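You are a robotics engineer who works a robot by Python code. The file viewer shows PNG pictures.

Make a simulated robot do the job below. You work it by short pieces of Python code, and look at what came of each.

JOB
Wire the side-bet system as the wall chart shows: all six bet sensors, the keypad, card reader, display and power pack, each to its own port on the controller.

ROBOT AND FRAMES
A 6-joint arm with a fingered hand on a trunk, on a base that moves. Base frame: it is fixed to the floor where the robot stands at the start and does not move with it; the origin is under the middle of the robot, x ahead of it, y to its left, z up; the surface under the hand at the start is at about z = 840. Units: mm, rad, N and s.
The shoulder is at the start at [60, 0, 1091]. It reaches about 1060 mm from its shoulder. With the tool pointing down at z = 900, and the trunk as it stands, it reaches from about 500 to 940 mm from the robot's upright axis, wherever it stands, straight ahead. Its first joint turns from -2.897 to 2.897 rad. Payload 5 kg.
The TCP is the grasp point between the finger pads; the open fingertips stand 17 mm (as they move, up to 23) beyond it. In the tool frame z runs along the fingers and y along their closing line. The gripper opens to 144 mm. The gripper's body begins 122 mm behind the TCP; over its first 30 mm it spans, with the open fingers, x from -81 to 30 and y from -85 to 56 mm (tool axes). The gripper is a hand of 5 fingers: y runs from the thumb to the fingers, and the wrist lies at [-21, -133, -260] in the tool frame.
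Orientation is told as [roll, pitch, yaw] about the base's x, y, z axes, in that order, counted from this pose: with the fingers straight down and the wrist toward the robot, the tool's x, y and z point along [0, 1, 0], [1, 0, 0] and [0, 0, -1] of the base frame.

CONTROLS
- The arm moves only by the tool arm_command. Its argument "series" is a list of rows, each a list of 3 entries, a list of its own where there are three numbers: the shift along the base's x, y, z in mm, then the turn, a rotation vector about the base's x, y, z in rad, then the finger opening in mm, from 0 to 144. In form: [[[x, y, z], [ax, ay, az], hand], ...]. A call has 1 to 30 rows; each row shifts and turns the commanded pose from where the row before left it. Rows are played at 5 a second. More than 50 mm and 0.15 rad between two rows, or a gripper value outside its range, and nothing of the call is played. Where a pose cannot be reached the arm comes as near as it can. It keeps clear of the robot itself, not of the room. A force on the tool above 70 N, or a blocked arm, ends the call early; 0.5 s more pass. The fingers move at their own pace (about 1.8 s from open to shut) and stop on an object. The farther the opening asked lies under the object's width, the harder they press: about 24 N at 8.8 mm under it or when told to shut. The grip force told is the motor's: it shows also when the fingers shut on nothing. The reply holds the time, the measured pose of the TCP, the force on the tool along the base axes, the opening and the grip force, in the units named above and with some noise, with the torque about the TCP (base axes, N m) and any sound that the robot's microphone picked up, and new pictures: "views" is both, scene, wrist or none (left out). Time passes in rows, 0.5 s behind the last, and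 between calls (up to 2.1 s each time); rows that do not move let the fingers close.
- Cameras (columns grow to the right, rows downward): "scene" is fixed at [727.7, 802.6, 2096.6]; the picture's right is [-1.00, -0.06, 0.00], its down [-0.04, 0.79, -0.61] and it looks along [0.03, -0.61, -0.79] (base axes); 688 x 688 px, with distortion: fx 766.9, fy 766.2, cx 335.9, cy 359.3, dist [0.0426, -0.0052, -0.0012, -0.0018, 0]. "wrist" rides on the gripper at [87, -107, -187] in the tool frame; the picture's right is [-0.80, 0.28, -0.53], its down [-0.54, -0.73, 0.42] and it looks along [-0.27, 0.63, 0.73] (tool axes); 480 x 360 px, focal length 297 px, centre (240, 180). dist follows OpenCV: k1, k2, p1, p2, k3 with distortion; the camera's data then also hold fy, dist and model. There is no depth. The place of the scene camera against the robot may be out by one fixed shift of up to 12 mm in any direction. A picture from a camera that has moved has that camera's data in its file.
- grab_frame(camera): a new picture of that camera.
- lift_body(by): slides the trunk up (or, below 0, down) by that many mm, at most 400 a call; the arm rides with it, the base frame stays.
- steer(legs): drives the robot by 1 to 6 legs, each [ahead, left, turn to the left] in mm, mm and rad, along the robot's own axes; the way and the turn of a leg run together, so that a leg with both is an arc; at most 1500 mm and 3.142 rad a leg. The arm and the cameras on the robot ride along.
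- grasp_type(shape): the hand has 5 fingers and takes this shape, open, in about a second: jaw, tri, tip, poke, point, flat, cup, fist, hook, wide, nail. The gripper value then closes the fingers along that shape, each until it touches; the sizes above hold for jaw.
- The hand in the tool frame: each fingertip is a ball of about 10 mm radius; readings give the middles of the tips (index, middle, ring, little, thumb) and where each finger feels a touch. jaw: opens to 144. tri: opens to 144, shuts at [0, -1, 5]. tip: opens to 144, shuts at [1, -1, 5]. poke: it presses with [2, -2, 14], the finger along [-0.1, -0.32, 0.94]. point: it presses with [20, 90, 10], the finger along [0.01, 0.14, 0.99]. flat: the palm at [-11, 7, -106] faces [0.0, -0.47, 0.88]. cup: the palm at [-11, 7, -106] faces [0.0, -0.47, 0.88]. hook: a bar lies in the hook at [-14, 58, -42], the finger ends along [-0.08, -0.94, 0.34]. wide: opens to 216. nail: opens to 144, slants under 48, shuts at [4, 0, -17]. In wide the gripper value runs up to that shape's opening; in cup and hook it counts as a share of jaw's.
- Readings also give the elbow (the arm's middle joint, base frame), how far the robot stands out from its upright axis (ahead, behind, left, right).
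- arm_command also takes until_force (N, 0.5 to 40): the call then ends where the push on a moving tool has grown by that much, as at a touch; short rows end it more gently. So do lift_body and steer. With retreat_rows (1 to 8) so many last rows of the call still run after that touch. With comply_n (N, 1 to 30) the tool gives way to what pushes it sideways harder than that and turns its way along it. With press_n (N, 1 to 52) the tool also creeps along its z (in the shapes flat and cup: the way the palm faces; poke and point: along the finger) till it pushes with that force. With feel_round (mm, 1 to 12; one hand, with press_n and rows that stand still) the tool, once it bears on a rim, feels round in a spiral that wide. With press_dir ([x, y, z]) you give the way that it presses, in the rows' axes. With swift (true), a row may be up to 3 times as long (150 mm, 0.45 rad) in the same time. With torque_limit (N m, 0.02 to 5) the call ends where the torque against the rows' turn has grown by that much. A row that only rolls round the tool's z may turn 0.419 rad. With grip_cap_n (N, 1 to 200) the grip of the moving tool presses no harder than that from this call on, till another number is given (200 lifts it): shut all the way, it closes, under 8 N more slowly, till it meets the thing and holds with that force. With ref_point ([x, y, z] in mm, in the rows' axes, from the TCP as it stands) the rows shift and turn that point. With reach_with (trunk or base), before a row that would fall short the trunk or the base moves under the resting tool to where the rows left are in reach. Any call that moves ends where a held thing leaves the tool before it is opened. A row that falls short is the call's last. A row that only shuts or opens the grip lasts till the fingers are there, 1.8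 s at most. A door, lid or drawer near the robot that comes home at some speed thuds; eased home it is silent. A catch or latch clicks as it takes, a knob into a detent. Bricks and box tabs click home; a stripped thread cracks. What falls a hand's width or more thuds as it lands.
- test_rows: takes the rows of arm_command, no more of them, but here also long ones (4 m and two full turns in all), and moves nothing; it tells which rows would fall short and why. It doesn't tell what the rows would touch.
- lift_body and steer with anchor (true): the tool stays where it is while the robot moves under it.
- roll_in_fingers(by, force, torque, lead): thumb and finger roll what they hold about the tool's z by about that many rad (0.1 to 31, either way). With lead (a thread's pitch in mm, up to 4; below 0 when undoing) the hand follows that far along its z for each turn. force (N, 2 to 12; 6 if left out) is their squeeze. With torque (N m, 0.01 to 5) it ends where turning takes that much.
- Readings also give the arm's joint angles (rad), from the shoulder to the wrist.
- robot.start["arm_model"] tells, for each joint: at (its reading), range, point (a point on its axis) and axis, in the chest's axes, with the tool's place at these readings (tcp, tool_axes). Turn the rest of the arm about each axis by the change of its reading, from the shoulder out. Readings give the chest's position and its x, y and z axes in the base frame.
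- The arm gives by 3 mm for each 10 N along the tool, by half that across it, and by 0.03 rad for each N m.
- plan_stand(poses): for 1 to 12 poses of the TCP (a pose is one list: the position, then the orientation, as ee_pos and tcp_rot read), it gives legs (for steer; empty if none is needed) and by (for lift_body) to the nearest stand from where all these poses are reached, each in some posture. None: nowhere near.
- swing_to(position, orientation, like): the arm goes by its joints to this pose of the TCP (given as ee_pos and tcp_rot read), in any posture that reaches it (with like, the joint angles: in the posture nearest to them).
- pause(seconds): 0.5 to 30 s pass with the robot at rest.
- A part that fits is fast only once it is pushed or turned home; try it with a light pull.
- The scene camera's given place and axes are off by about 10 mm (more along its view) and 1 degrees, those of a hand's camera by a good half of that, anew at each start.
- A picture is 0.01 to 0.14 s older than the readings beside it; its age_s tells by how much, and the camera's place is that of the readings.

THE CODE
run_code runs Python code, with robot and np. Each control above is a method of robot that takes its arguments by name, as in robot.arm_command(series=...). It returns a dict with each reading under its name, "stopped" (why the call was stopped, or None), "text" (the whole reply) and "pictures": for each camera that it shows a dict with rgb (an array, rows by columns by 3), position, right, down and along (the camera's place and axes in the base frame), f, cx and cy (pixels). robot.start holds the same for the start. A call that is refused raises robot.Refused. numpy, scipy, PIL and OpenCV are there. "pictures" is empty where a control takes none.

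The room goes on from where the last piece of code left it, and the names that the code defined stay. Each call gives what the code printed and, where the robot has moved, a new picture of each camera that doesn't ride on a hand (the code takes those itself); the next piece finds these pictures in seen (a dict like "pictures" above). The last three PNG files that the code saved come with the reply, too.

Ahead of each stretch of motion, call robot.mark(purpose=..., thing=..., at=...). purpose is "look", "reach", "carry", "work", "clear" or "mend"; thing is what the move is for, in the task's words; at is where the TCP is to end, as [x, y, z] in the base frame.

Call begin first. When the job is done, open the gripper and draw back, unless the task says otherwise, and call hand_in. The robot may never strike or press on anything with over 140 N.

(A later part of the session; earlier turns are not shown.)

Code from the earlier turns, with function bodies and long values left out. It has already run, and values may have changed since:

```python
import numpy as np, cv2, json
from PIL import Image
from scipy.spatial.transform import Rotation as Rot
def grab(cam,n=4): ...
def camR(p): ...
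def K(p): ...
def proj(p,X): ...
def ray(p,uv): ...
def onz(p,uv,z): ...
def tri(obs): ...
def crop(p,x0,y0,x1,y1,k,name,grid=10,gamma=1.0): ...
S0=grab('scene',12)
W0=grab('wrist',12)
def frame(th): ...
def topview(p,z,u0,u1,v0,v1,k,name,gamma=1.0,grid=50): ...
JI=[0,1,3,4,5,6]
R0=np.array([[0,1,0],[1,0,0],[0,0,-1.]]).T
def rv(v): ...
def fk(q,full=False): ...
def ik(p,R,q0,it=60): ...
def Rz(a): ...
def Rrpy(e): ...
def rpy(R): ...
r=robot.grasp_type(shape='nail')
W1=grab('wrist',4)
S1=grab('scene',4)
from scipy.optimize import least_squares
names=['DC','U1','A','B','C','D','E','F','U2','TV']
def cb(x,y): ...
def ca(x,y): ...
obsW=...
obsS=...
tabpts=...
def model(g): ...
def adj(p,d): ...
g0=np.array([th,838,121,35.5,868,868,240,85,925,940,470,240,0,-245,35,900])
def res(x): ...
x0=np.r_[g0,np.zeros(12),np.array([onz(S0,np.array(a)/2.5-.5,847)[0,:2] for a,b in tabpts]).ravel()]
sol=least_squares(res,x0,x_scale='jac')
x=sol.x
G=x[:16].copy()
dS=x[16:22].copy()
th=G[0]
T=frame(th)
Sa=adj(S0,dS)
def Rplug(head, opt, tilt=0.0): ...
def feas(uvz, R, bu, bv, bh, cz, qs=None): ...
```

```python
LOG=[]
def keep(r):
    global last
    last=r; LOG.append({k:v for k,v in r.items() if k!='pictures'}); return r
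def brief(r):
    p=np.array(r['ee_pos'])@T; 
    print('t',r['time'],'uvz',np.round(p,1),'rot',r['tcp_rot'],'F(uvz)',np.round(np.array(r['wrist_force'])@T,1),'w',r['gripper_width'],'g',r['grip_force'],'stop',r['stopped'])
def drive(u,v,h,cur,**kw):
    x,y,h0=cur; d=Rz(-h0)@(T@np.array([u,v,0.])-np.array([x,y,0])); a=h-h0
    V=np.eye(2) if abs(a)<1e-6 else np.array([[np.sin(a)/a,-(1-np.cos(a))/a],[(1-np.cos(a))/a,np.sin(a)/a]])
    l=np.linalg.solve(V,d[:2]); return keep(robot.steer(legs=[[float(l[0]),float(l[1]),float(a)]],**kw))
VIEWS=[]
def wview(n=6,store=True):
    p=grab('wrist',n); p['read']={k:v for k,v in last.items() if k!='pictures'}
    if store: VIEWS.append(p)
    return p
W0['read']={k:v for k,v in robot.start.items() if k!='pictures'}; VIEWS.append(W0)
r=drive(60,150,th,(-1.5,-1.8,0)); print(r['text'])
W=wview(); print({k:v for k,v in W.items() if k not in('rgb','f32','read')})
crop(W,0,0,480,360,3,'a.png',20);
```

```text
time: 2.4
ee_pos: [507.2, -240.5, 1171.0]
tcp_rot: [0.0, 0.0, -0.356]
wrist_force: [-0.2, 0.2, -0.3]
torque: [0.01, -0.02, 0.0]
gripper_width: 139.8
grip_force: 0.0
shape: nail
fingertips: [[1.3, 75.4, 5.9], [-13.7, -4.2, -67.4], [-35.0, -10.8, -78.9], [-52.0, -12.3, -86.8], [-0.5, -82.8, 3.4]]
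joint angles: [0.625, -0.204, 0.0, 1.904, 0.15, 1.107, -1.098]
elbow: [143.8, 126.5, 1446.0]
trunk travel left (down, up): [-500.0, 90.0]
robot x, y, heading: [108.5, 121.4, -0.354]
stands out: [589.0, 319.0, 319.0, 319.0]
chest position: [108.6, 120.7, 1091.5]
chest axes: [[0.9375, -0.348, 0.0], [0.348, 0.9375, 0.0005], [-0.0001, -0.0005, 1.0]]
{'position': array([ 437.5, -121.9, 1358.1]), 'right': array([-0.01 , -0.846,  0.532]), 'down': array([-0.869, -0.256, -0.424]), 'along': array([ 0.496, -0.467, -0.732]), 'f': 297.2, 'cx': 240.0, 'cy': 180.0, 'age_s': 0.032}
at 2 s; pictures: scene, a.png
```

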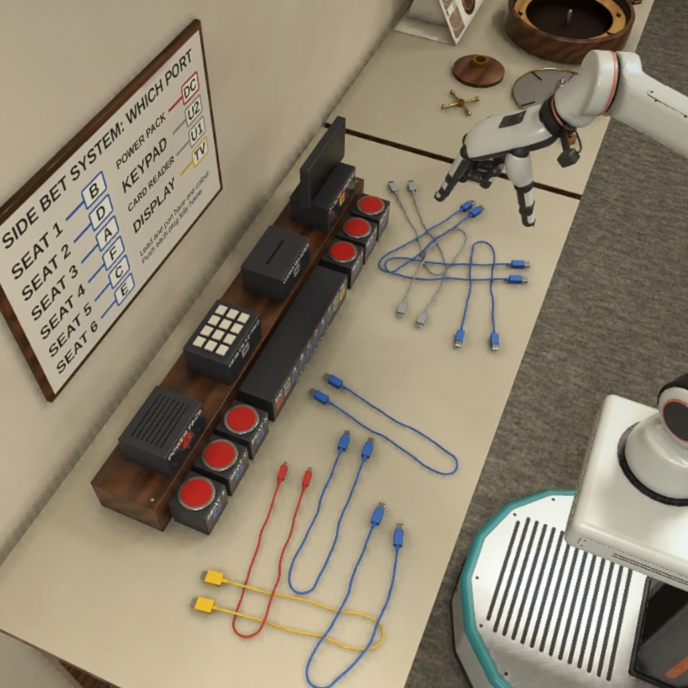

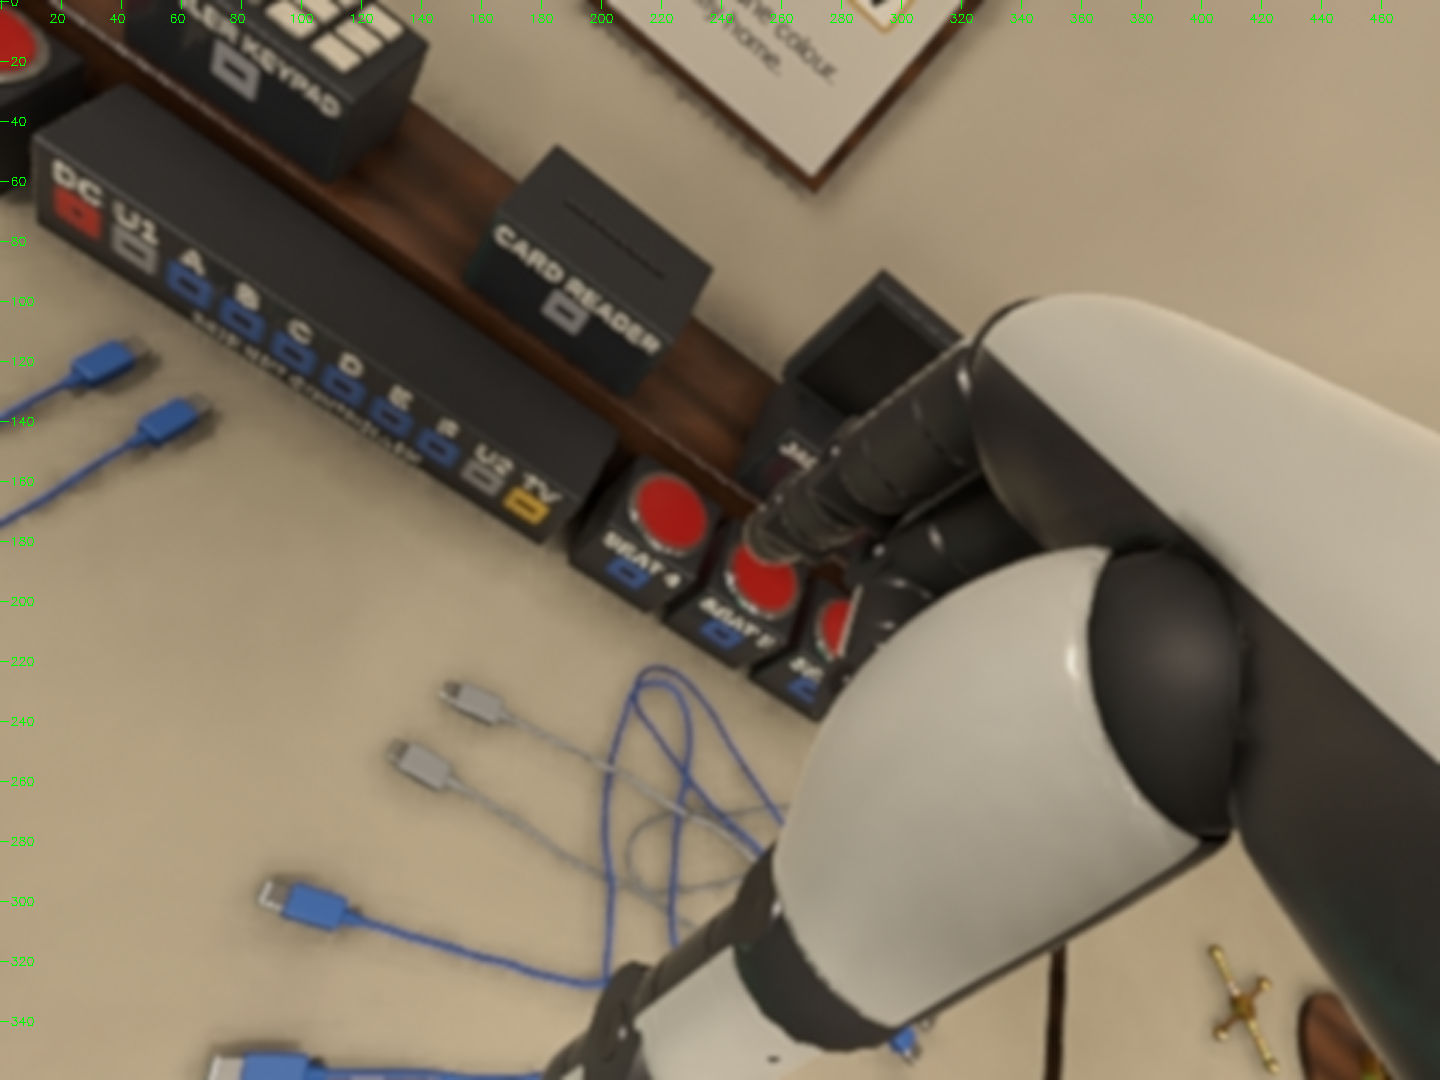

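```python
from scipy.spatial.transform import Slerp
from scipy.interpolate import PchipInterpolator
def W3(uvz): return T@np.array(uvz,float)
def sync(r=None):
    global CP,CR
    r=r or last; CP=np.array(r['ee_pos'],float); CR=Rrpy(r['tcp_rot'])
def ypr(R):
    # table-frame z-x-y style angles used for blending: R = Rz(th+a) Rx(b) Ry(c) R0
    return Rot.from_matrix(Rz(-th)@R@R0.T).as_euler('ZXY')
def Rypr(e): return Rz(th)@Rot.from_euler('ZXY',e).as_matrix()@R0
def plan(wps,step=40,astep=.12,ease=True):
    # wps: (pos base, R, opening); smooth path from the commanded pose
    P=[CP]+[np.array(w[0],float) for w in wps]; E=[ypr(CR)]+[ypr(w[1]) for w in wps]; O=[CW]+[w[2] for w in wps]
    E=np.array(E); P=np.array(P)
    E[:,0]=np.unwrap(E[:,0])
    d=[max(np.linalg.norm(P[i+1]-P[i])/step,np.linalg.norm(E[i+1]-E[i])/astep,1e-3) for i in range(len(wps))]
    s=np.r_[0,np.cumsum(d)]; f=PchipInterpolator(s,np.c_[P,E,O])
    n=max(1,int(np.ceil(s[-1]+(1 if ease and s[-1]>1.5 else 0))))
    while True:
        w=np.ones(n)
        if ease and n>=3: w[0]=w[-1]=.5
        ss=np.cumsum(w)/w.sum()*s[-1]; V=f(ss); rows=[]; p,R=CP,CR; poses=[]
        for i,v in enumerate(V):
            Rn=Rypr(v[3:6]); rows.append([(v[:3]-p).tolist(),Rot.from_matrix(Rn@R.T).as_rotvec().tolist(),float(np.clip(v[6],0,144))]); p,R=v[:3],Rn; poses.append((p,R))
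        if max(np.linalg.norm(r[0]) for r in rows)<49 and max(np.linalg.norm(r[1]) for r in rows)<.148: return rows,poses
        n+=1
def check(poses,show=False):
    q=np.array(last['joint angles']); C=np.array(last['chest axes']).T; c=np.array(last['chest position']); worst=0; jump=0; Q=[]
    for p,R in poses:
        q2,e,sv=ik(C.T@(p-c),C.T@R,q); worst=max(worst,e); jump=max(jump,np.abs(q2-q).max()); q=q2; Q.append(q[JI])
    if show: print(np.round(Q,2))
    return worst,jump,q
def play(rows,**kw):
    global CP,CR,CW
    r=keep(robot.arm_command(series=rows,**kw))
    for row in rows: CP=CP+np.array(row[0]); CR=rv(row[1])@CR
    CW=rows[-1][2]
    if r['stopped'] or any(k in kw for k in('press_n','comply_n','feel_round')): sync(r)
    return r
def go(wps,step=40,astep=.12,test=True,**kw):
    rows,poses=plan(wps,step,astep)
    if test:
        w,j,q=check(poses)
        if w>3e-3 or j>.6: 
            print('CHECK',w,j); check(poses,True); print(robot.test_rows(series=rows[:30])['text']); raise RuntimeError('path')
    for i in range(0,len(rows),30):
        r=play(rows[i:i+30],**kw)
        if r['stopped']: break
    brief(r); 
    return r
sync(); CW=140.
D=np.radians
TILT=D(15)
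wp=[(W3([640,130,1000]),Rypr([D(-30),0,0]),60),(W3([700,205,930]),Rypr([D(-68),D(-10),0]),30),(W3([742,238,885]),Rplug(D(-8),'A',TILT),28)]
print(np.degrees(ypr(wp[2][1])))
rows,poses=plan(wp); print(len(rows),check(poses,True)); print(robot.test_rows(series=rows)['text'])
```

```text
[-98.  15.   0.]
[[ 0.57 -0.22  1.96  0.14  1.02 -0.99]
 [ 0.45 -0.24  2.06  0.09  0.85 -0.74]
 [ 0.33 -0.24  2.13 -0.02  0.72 -0.44]
 [ 0.22 -0.21  2.17 -0.21  0.62 -0.09]
 [ 0.11 -0.16  2.19 -0.44  0.58  0.3 ]
 [ 0.02 -0.1   2.19 -0.67  0.59  0.65]
 [-0.06 -0.03  2.17 -0.85  0.64  0.93]
 [-0.14  0.05  2.12 -0.98  0.75  1.13]
 [-0.21  0.15  2.04 -1.06  0.89  1.26]
 [-0.26  0.26  1.92 -1.1   1.06  1.31]
 [-0.3   0.37  1.8  -1.12  1.23  1.33]
 [-0.32  0.48  1.67 -1.12  1.38  1.34]
 [-0.32  0.56  1.57 -1.12  1.48  1.35]
 [-0.33  0.61  1.5  -1.12  1.54  1.41]
 [-0.33  0.65  1.47 -1.1   1.56  1.51]
 [-0.34  0.66  1.47 -1.09  1.54  1.66]
 [-0.36  0.66  1.49 -1.1   1.5   1.84]
 [-0.38  0.66  1.53 -1.12  1.45  2.04]
 [-0.39  0.67  1.55 -1.14  1.42  2.16]]
19 (np.float64(7.242411429959317e-05), np.float64(0.3854310417517127), array([-0.392,  0.666,  0.   ,  1.549, -1.139,  1.424,  2.157]))
every row is in reach
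fingertips at the last pose, as now bent (base frame): [[745.0, -104.0, 880.0], [755.0, -18.0, 947.0], [737.0, -1.0, 952.0], [721.0, 9.0, 956.0], [819.0, 36.0, 882.0]]
at 2 s; pictures: scene
```

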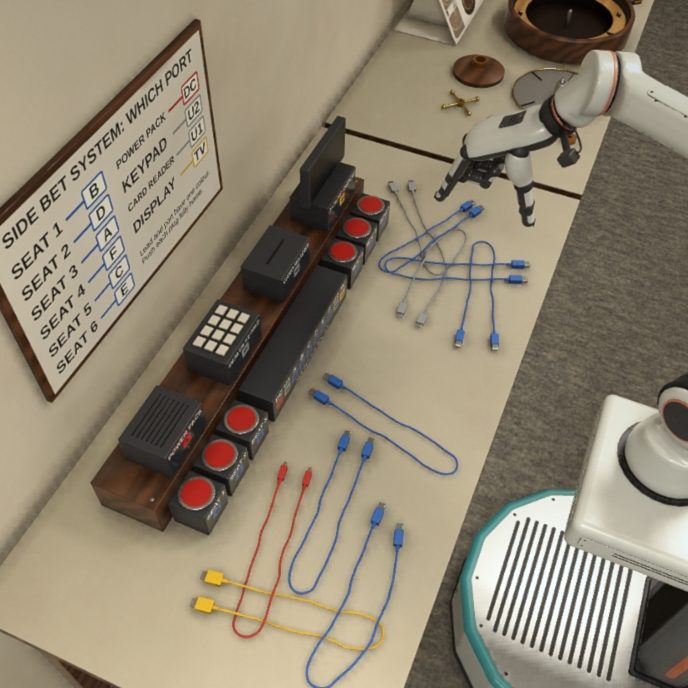

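```python
robot.mark(purpose="reach",thing="blue lead's plug for seat 3",at=W3([742,238,835]).round().tolist())
r=go([(W3([660,120,960]),Rypr([D(-25),D(4),0]),45)])
W=wview(); crop(W,0,0,480,360,3,'a.png',20); print(r['fingertips'])
r=go([(W3([705,195,915]),Rypr([D(-62),D(10),0]),30)])
W=wview(); crop(W,0,0,480,360,3,'b.png',20); print(r['fingertips'])
print(CP@T)
```

```text
t 5.4 uvz [659.1 121.2 960.4] rot [0.07, -0.002, -0.792] F(uvz) [-0.1  0.5  0.3] w 43.6 g 0.0 stop None
[[2.2, 32.6, -15.8], [-13.7, -4.2, -67.4], [-35.1, -9.8, -78.5], [-51.9, -12.5, -88.2], [2.5, -33.8, -17.3]]
t 7.2 uvz [705.6 195.4 915. ] rot [0.176, -0.002, -1.437] F(uvz) [-0.5  0.3  0.5] w 30.0 g 0.1 stop None
[[3.3, 25.1, -15.8], [-12.3, -6.3, -67.3], [-35.1, -9.8, -78.5], [-51.9, -12.5, -88.2], [2.8, -26.0, -18.3]]
[705. 195. 915.]
at 7 s; pictures: scene, a.png, b.png
```

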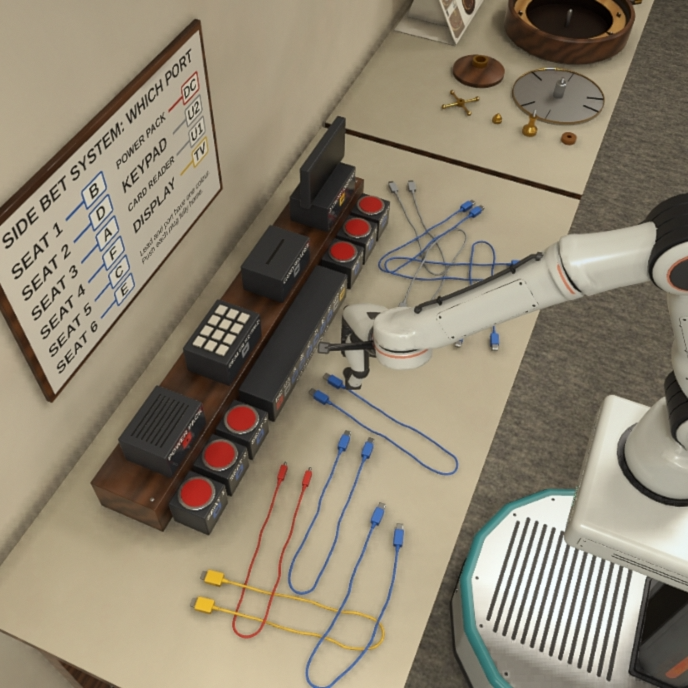

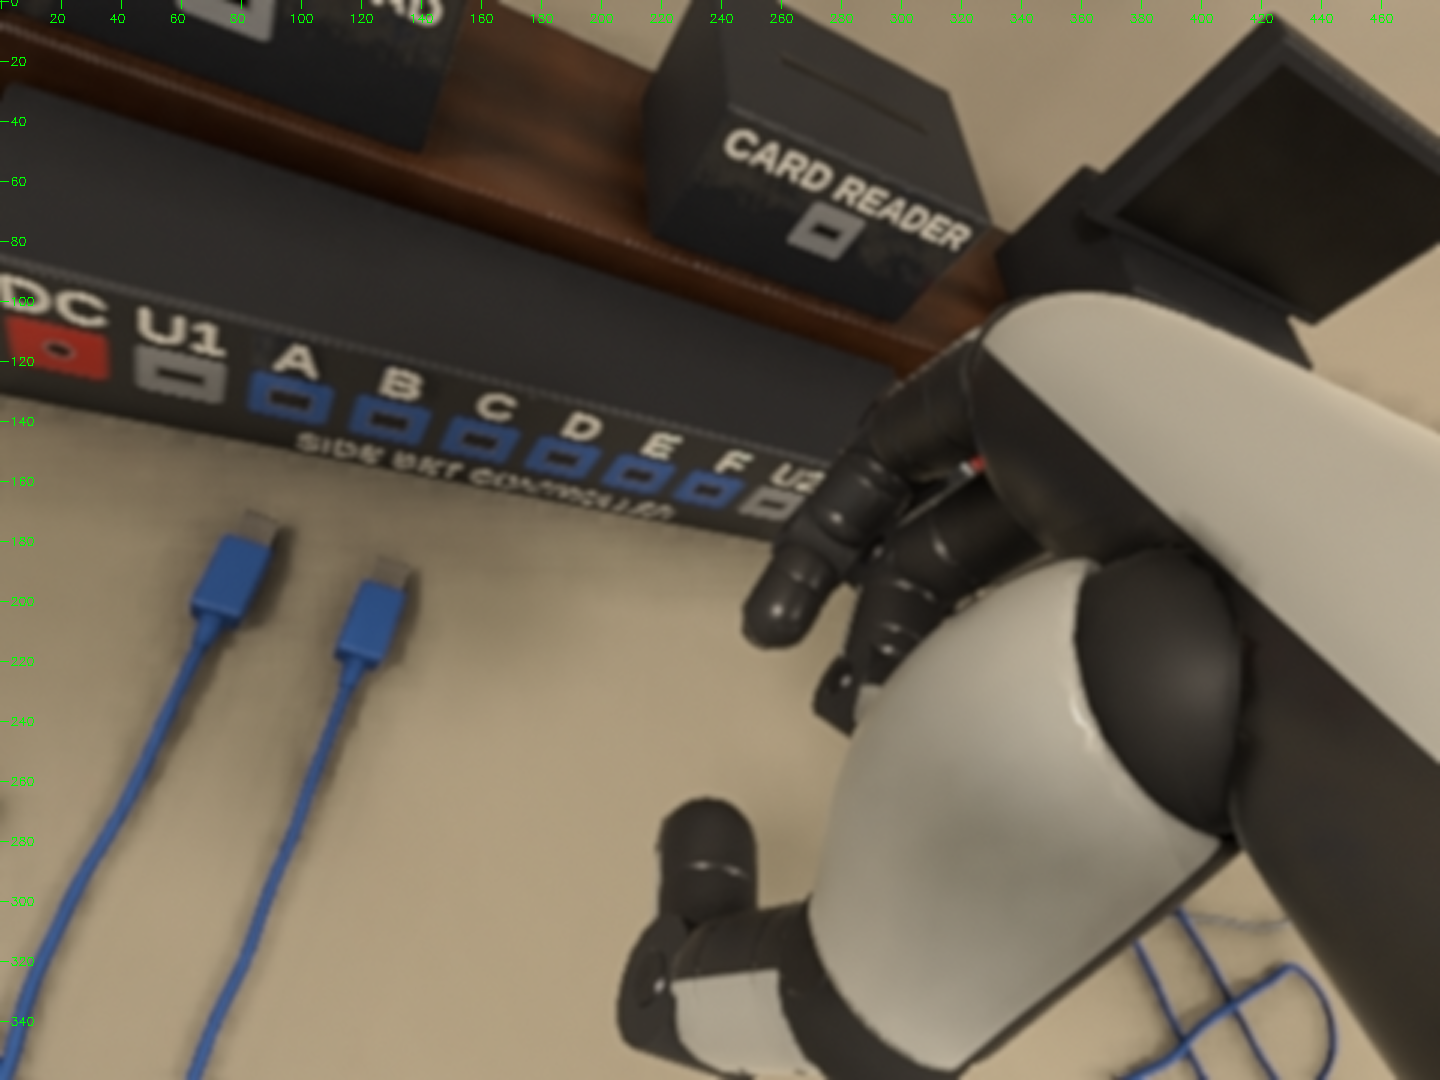

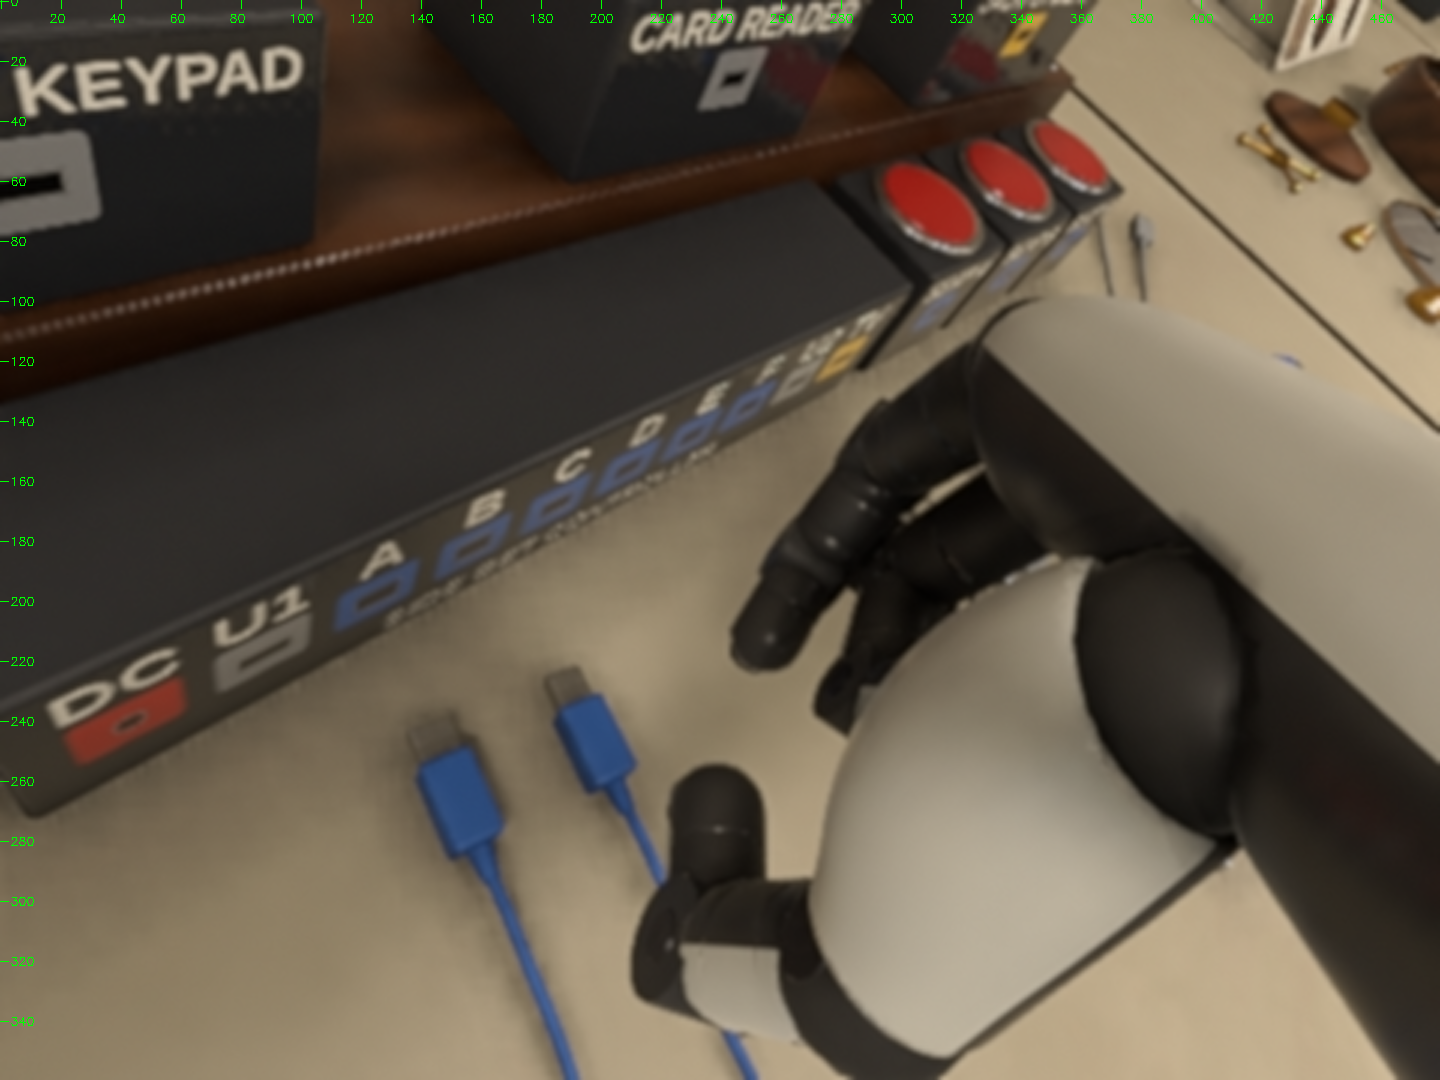

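```python
for i in range(4):
    p=robot.grab_frame(camera='wrist')['pictures']['wrist']; print(p['position'],p['right'],p['down'],p['along'])
def c3(x,y): return np.array([x/3-.5,y/3-.5])
VIEWS[0]['obs']=dict(obsW)
VIEWS[1]['obs']={'DC':c3(77,213),'U1':c3(134,250),'A':c3(189,285),'B':c3(242,320),'C':c3(293,353),'D':c3(343,385),'E':c3(391,417),'F':c3(438,448),'U2':c3(483,477),'TV':c3(527,506),'S4':c3(628,572),'S5':c3(721,633),'KP':c3(236,72),'CR':c3(566,312),'b4':c3(671,513)}
VIEWS[2]['obs']={'DC':c3(58,349),'U1':c3(180,375),'A':c3(290,398),'B':c3(390,420),'C':c3(481,439),'D':c3(563,457),'E':c3(639,473),'F':c3(708,489),'CR':c3(826,231)}
VIEWS[3]['obs']={'DC':c3(129,721),'U1':c3(262,655),'A':c3(376,596),'B':c3(473,548),'C':c3(555,505),'D':c3(626,469),'E':c3(689,436),'F':c3(745,409),'TV':c3(842,360),'CR':c3(734,78),'DP':c3(1020,35),'b4':c3(930,206),'b5':c3(1009,177),'b6':c3(1070,155)}
def wadj(p,he,d=np.zeros(6)):
    # he: mount error in the camera's own axes; d: error of this pose (base axes)
    Rc=camR(p); q=dict(p); Rn=rv(d[3:6])@Rc.T@rv(he[3:6])
    q['position']=p['position']+Rc.T@he[:3]+d[:3]; q['right'],q['down'],q['along']=Rn.T
    if len(he)>6: q['f']=p['f']*(1+he[6])
    return q
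HE=np.zeros(7)
def BA(verbose=True,ztab=None):
    global G,dS,HE,th,T,Sa,PORT
    vs=[v for v in VIEWS if v.get('obs')]
    def res(x):
        P=model(x[:16]); s=adj(S0,x[16:22]); he=x[22:29]; o=[]
        for k,uv in obsS.items(): o+=list((proj(s,P[k])-uv)/.4)
        for i,v in enumerate(vs):
            d=x[29+6*i:35+6*i]; w=wadj(v,he,d); ks=list(v['obs'])
            o+=list(((proj(w,np.array([P[k] for k in ks]))-np.array([v['obs'][k] for k in ks]))/.35).ravel())
            o+=list(d[:3]/.35)+list(d[3:]/.0012)
        o+=list(x[16:19]/10)+list(x[19:22]/.012)+list(he[:3]/4)+list(he[3:6]/.007)+[he[6]/.002]
        return np.array(o)
    x0=np.r_[G,dS,HE,np.zeros(6*len(vs))]
    sol=least_squares(res,x0,x_scale='jac',loss='soft_l1',f_scale=2); x=sol.x
    sd=np.sqrt(np.diag(np.linalg.inv(sol.jac.T@sol.jac)))
    G=x[:16].copy(); dS=x[16:22].copy(); HE=x[22:29].copy(); Sa=adj(S0,dS); PORT=model(G)
    for i,v in enumerate(vs): v['d']=x[29+6*i:35+6*i]
    if verbose:
        print('th',np.degrees(G[0]),'G',G[1:],'\nsd',sd[:16],'\ndS',dS,'\nHE',HE[:3],HE[3:]*1000,'sd',sd[22:25],sd[25:29]*1000,'rms',np.sqrt(np.mean(sol.fun**2)))
        for v in vs[-6:]: print(v['d'][:3],v['d'][3:]*1000)
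    return sol
sol=BA()
```

```text
[ 766.9   50.1 1113.9] [-0.832 -0.395  0.389] [-0.552  0.656 -0.515] [-0.051 -0.643 -0.764]
[ 766.9   50.1 1113.9] [-0.832 -0.395  0.389] [-0.552  0.656 -0.515] [-0.051 -0.643 -0.764]
[ 766.9   50.1 1113.9] [-0.832 -0.395  0.389] [-0.552  0.656 -0.515] [-0.051 -0.643 -0.764]
[ 766.9   50.1 1113.9] [-0.832 -0.395  0.389] [-0.552  0.656 -0.515] [-0.051 -0.643 -0.764]
th -20.68518054818319 G [ 799.648  150.459   33.132  870.786  871.635  230.615   80.247  879.548  956.648  481.377  270.713   50.407 -178.042   34.689  908.883] 
sd [0.004 0.979 3.39  0.123 4.241 4.29  0.765 0.413 1.064 4.172 3.861 3.484 3.337 3.577 0.373 4.248] 
dS [-11.462  -8.693 -12.895   0.012   0.009  -0.005] 
HE [-3.98  -1.776 -1.549] [-3.753  5.935 -1.154  0.557] sd [2.231 2.144 3.323] [2.777 2.641 3.283 1.876] rms 0.6759847834358738
[ 0.068  0.092 -0.033] [ 0.814 -0.195  0.715]
[-0.042 -0.138  0.064] [-1.424 -0.023 -0.516]
[-0.112  0.14   0.167] [-0.14   0.01  -0.049]
[ 0.099 -0.084 -0.187] [ 0.858 -0.202 -0.103]
at 7 s; pictures: none, as the robot has not moved
```

```python
th=G[0]; T=frame(th)
def cam(v): return wadj(v,HE,v.get('d',np.zeros(6)))
def plane_img(p,O,ex,ey,w,h,k):
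    xs=(np.arange(int(w*k))+.5)/k-w/2; ys=(np.arange(int(h*k))+.5)/k-h/2
    X,Y=np.meshgrid(xs,ys); P=O+X[...,None]*ex+Y[...,None]*ey
    uv=proj(p,P).astype(np.float32)
    return cv2.remap(p['f32'],uv[...,0],uv[...,1],cv2.INTER_CUBIC)
def save(im,name,gamma=1.): Image.fromarray((255*(np.clip(im,0,255)/255)**gamma).astype(np.uint8)).save(name)
U,V,Z=T[:,0],T[:,1],T[:,2]
ims=[plane_img(cam(v),W3([G[1],G[2],G[4]]),-V,-Z,400,70,4) for v in VIEWS]+[plane_img(Sa,W3([G[1],G[2],G[4]]),-V,-Z,400,70,4)]
for im in ims:
    for i in range(10):
        cv2.drawMarker(im,(int(800+4*(i-4.5)*G[3]),140),(0,255,0),0,6)
save(np.vstack(ims),'a.png',.7)
ims=[plane_img(cam(v),W3([745,215,G[4]-35+9]),-V,-U,130,90,6) for v in VIEWS]
save(np.vstack([np.hstack(ims[:2]),np.hstack(ims[2:])]),'b.png')
```

```text
at 7 s; pictures: a.png, b.png
```

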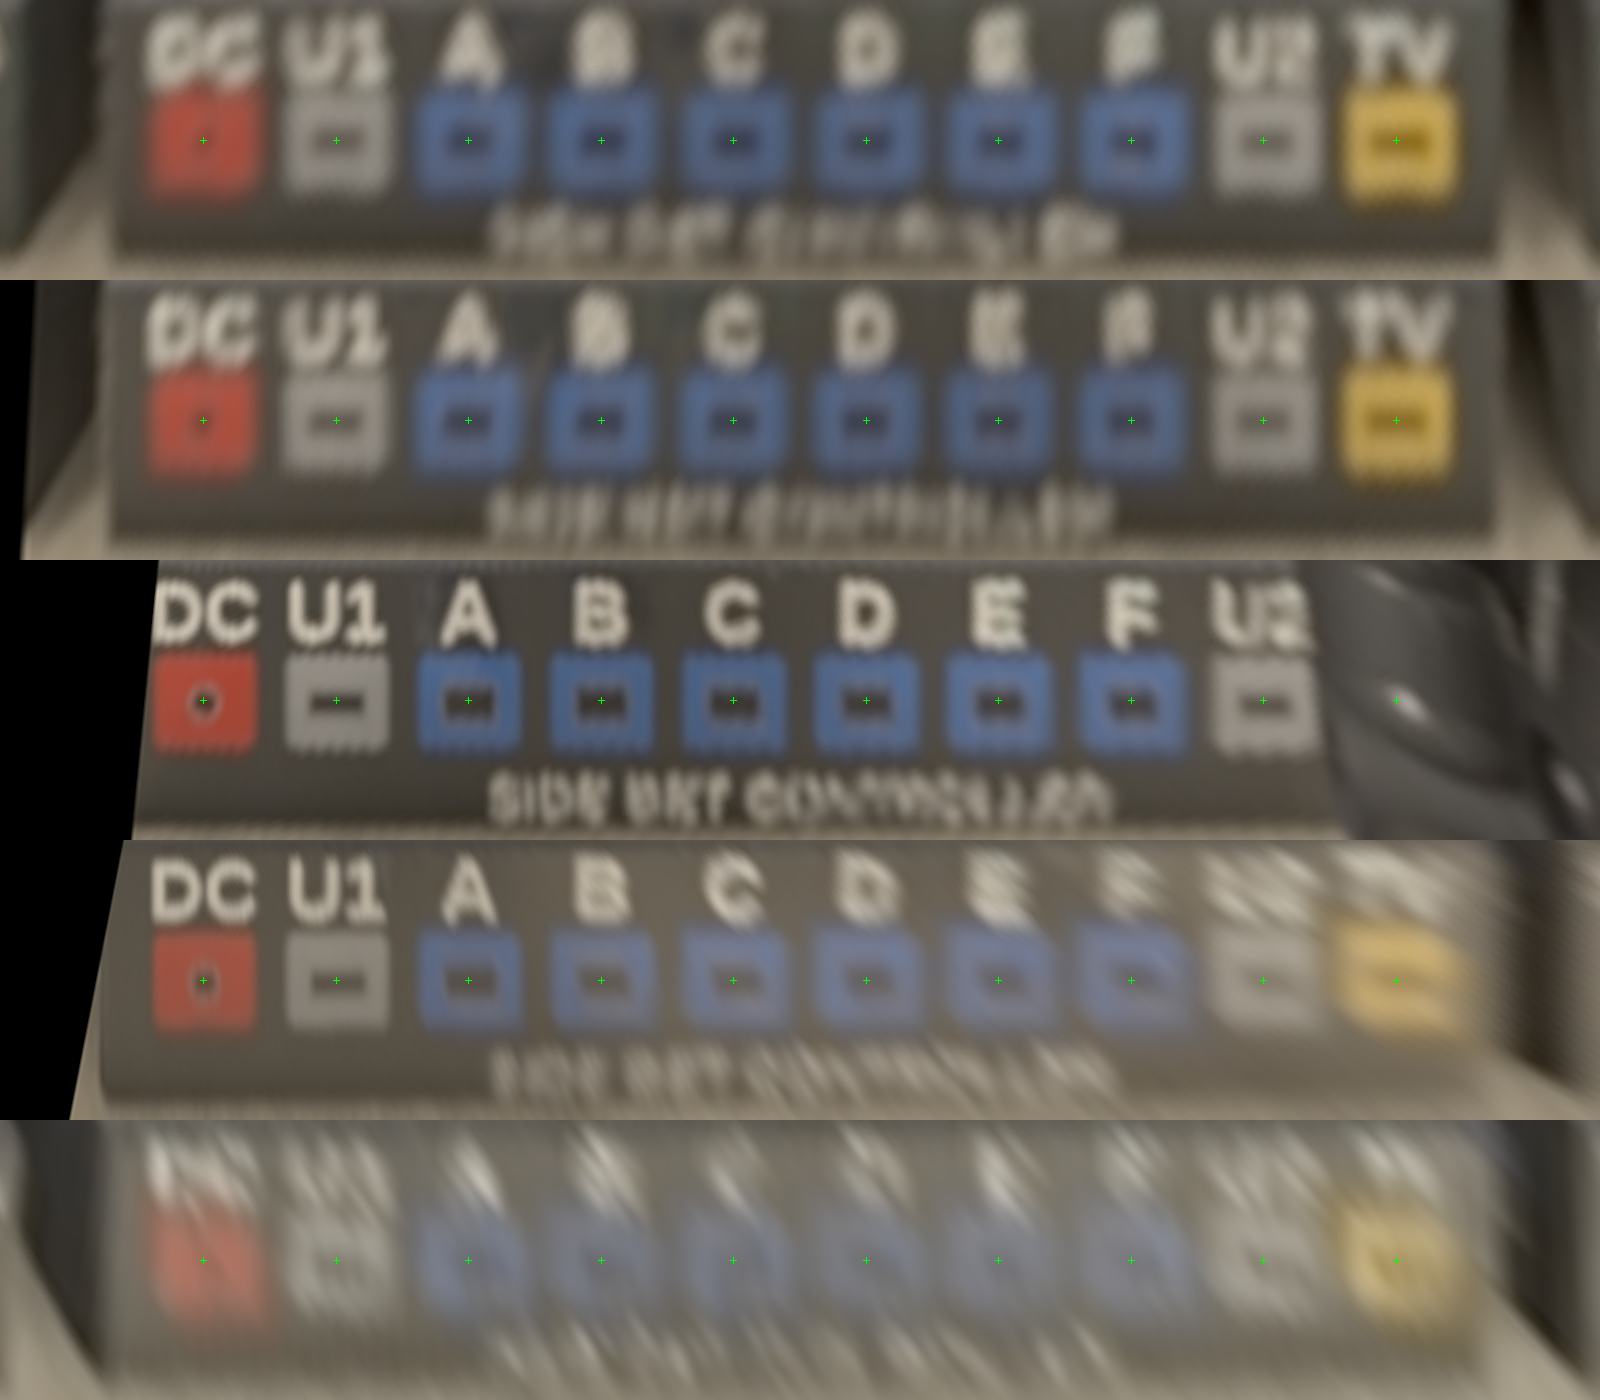

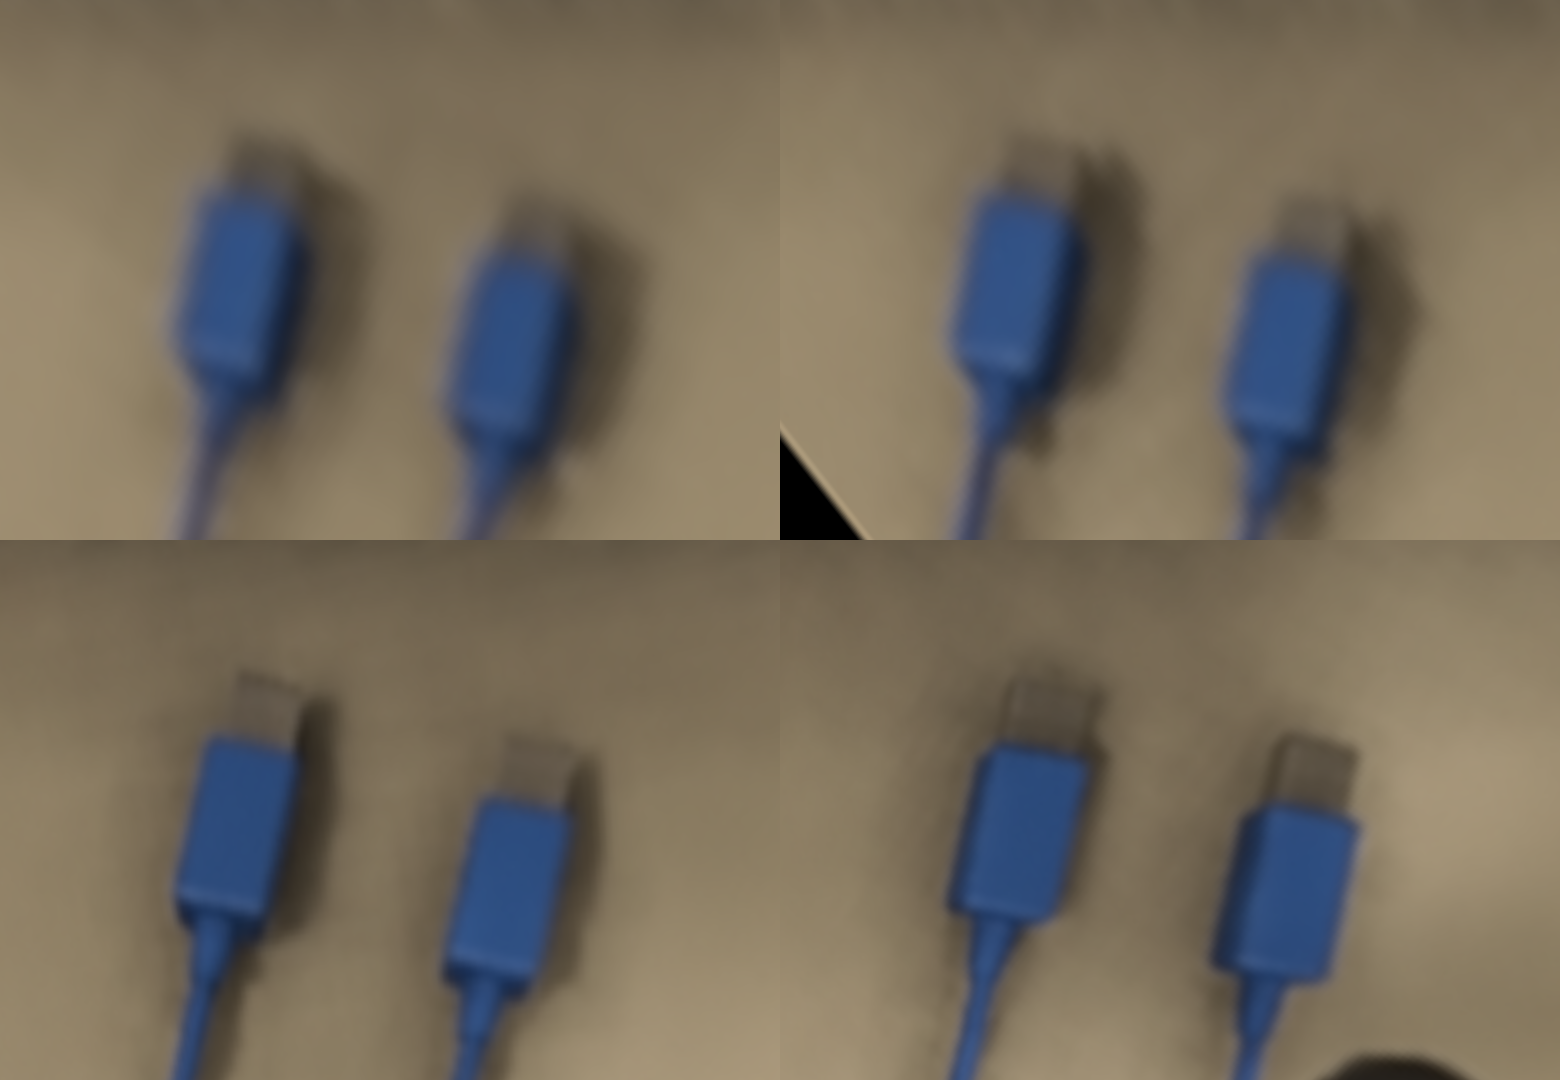

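```python
def toolpose(v):
    r=v['read']; return np.array(r['ee_pos']),Rrpy(r['tcp_rot'])
# nominal mount from the views
ms=[];Rs=[]
for v in VIEWS:
    p,R=toolpose(v); ms.append(R.T@(v['position']-p)); Rs.append(camR(v)@R)
print(np.array(ms)); print(Rot.from_matrix(np.array(Rs)).as_rotvec())
def box(x0,x1,w,h): return np.array([[x,y,z] for x in(x0,x1) for y in(-w/2,w/2) for z in(-h/2,h/2)])
def rbox(x0,x1,w,h,c=1.0):
    return np.vstack([box(x0,x1,w-2*c*.6,h-2*c*.6),box(x0+c*.6,x1-c*.6,w,h-2*c*.6),box(x0+c*.6,x1-c*.6,w-2*c*.6,h)])
def cone(x0,x1,r0,r1,n=10):
    a=np.arange(n)*2*np.pi/n; return np.vstack([np.c_[np.full(n,x0),r0*np.cos(a),r0*np.sin(a)],np.c_[np.full(n,x1),r1*np.cos(a),r1*np.sin(a)]])
# plug frame: origin at the middle of the body's front face, x toward the tip, z up
DIM={'blue':dict(L=28.,W=15.,H=12.,tl=11.,tw=11.7,th=8.),'grey':dict(L=28.,W=16.,H=8.,tl=12.,tw=12.,th=4.5),'red':dict(L=28.,W=11.,H=11.,tl=9.5,tw=5.5,th=5.5),'yellow':dict(L=28.,W=21.,H=10.,tl=9.,tw=14.,th=4.5)}
def parts(d): return [rbox(-d['L'],0,d['W'],d['H']),cone(-d['L'],-d['L']-12,3.4,2.2),cone(-d['L']-12,-d['L']-20,2.,2.)]
from scipy.spatial import ConvexHull
def sdf_poly(uv,X,Y):
    h=ConvexHull(uv).equations
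    return (h[:,0,None,None]*X+h[:,1,None,None]*Y+h[:,2,None,None]).max(0)
from scipy.special import erf
def render(c,pl,pos,R,X,Y,sig):
    s=np.min([sdf_poly(proj(c,P@R.T+pos),X,Y) for P in pl],0)
    return .5*(1-erf(s/(sig*1.414))),s
def chroma(im,col):
    r,g,b=im[...,0],im[...,1],im[...,2]; s=r+g+b+30
    return {'blue':(b-r)/s,'red':(r-g)/s,'yellow':((r+g)/2-b)/s,'grey':(b-r)/s}[col]
def overlay(c,items,ctr,half,k,gamma=.8):
    x0,y0=int(ctr[0]-half),int(ctr[1]-half)
    M=np.array([[k,0,k*(-x0+.5)-.5],[0,k,k*(-y0+.5)-.5]],float)
    im=cv2.warpAffine(c['f32'],M,(2*half*k,2*half*k),flags=cv2.INTER_CUBIC)
    im=(255*(np.clip(im,0,255)/255)**gamma).astype(np.uint8).copy()
    def px(P): return (proj(c,P)@M[:,:2].T+M[:,2])
    for kind,P,colr in items:
        if kind=='box':
            q=px(P)
            for i in range(8):
                for j in(1,2,4):
                    if i<i^j: cv2.line(im,tuple(np.round(q[i]*16).astype(int).tolist()),tuple(np.round(q[i^j]*16).astype(int).tolist()),colr,1,cv2.LINE_AA,4)
        elif kind=='ball':
            q=px(P[:3]); dz=(P[:3]-c['position'])@camR(c)[2]; cv2.circle(im,tuple(np.round(q).astype(int).tolist()),int(P[3]*c['f']/dz*k),colr,1,cv2.LINE_AA); cv2.drawMarker(im,tuple(np.round(q).astype(int).tolist()),colr,0,6)
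        elif kind=='loop':
            cv2.polylines(im,[np.round(px(P)*16).astype(np.int32)],True,colr,1,cv2.LINE_AA,4)
    return im
def plugitems(col,pos,R):
    d=DIM[col]; return [('box',box(-d['L'],0,d['W'],d['H'])@R.T+pos,(0,255,0)),('box',box(0,d['tl'],d['tw'],d['th'])@R.T+pos,(255,0,255))]
def tips(v):
    p,R=toolpose(v); f=np.array(v['read']['fingertips']); return f[[0,4]]@R.T+p
ims=[]
for v in VIEWS[2:]:
    c=cam(v); ims.append(overlay(c,[('ball',np.r_[t,10],(0,255,0)) for t in tips(v)],(245,245),70,6,.6))
Image.fromarray(np.hstack(ims)).save('a.png')
def fitdims(views,plugs,col,z0):
    # plugs: list of (u,v,head) lying flat; fits L,W,H and table z as well
    data=[]
    for c in views:
        for i,(u,v,h) in enumerate(plugs):
            R=Rz(th+h); pos=W3([u,v,z0+DIM[col]['H']/2]); q=proj(c,np.vstack(parts(DIM[col])[:2])@R.T+pos)
            lo=np.maximum(np.floor(q.min(0)-6).astype(int),0); hi=np.ceil(q.max(0)+7).astype(int)
            X,Y=np.meshgrid(np.arange(lo[0],hi[0]),np.arange(lo[1],hi[1])); im=c['f32'][lo[1]:hi[1],lo[0]:hi[0]]
            data.append((c,i,X,Y,im))
    def res(x):
        d=dict(DIM[col]); d.update(L=x[0],W=x[1],H=x[2]); o=[]
        for c,i,X,Y,im in data:
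            u,v,h=x[5+3*i:8+3*i]; R=Rz(th+h); pos=W3([u,v,x[3]+x[2]/2])
            m,s=render(c,parts(d),pos,R,X,Y,x[4])
            f=(im[...,2]-.75*im[...,0]).ravel(); A=np.c_[m.ravel(),np.ones(m.size)]
            k=np.linalg.lstsq(A,f,rcond=None)[0]; o.append((A@k-f)/abs(k[0]))
        return np.concatenate(o)
    d=DIM[col]; x0=np.r_[d['L'],d['W'],d['H'],z0,1.,np.ravel(plugs)]
    s=least_squares(res,x0,diff_step=None,x_scale=np.r_[1,1,1,1,.3,np.tile([1,1,.03],len(plugs))],loss='soft_l1',f_scale=.1); return s.x
x=fitdims([cam(v) for v in VIEWS[2:]],[(756,238,D(-11)),(746,191,D(-12))],'blue',838); print(x,np.degrees(x[[7,10]]))
DIM['blue'].update(L=x[0],W=x[1],H=x[2])
ims=[]
for v in VIEWS[2:]:
    c=cam(v); it=[]
    for i in range(2): it+=plugitems('blue',W3([x[5+3*i],x[6+3*i],x[3]+x[2]/2]),Rz(th+x[7+3*i]))
    ims.append(overlay(c,it,proj(c,W3([742,215,845])),55,8))
Image.fromarray(np.hstack(ims)).save('b.png')
```

```text
[[  87.414 -107.313 -187.293]
 [  86.871 -106.665 -187.1  ]
 [  87.028 -105.042 -185.578]
 [  86.603 -108.162 -186.839]]
[[ 0.616 -0.804 -2.483]
 [ 0.608 -0.802 -2.482]
 [ 0.612 -0.801 -2.482]
 [ 0.614 -0.805 -2.482]]
[ 26.749  15.028   8.697 841.112   1.659 753.65  237.586  -0.225 743.681 192.524  -0.232] [-12.919 -13.274]
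at 7 s; pictures: a.png, b.png
```

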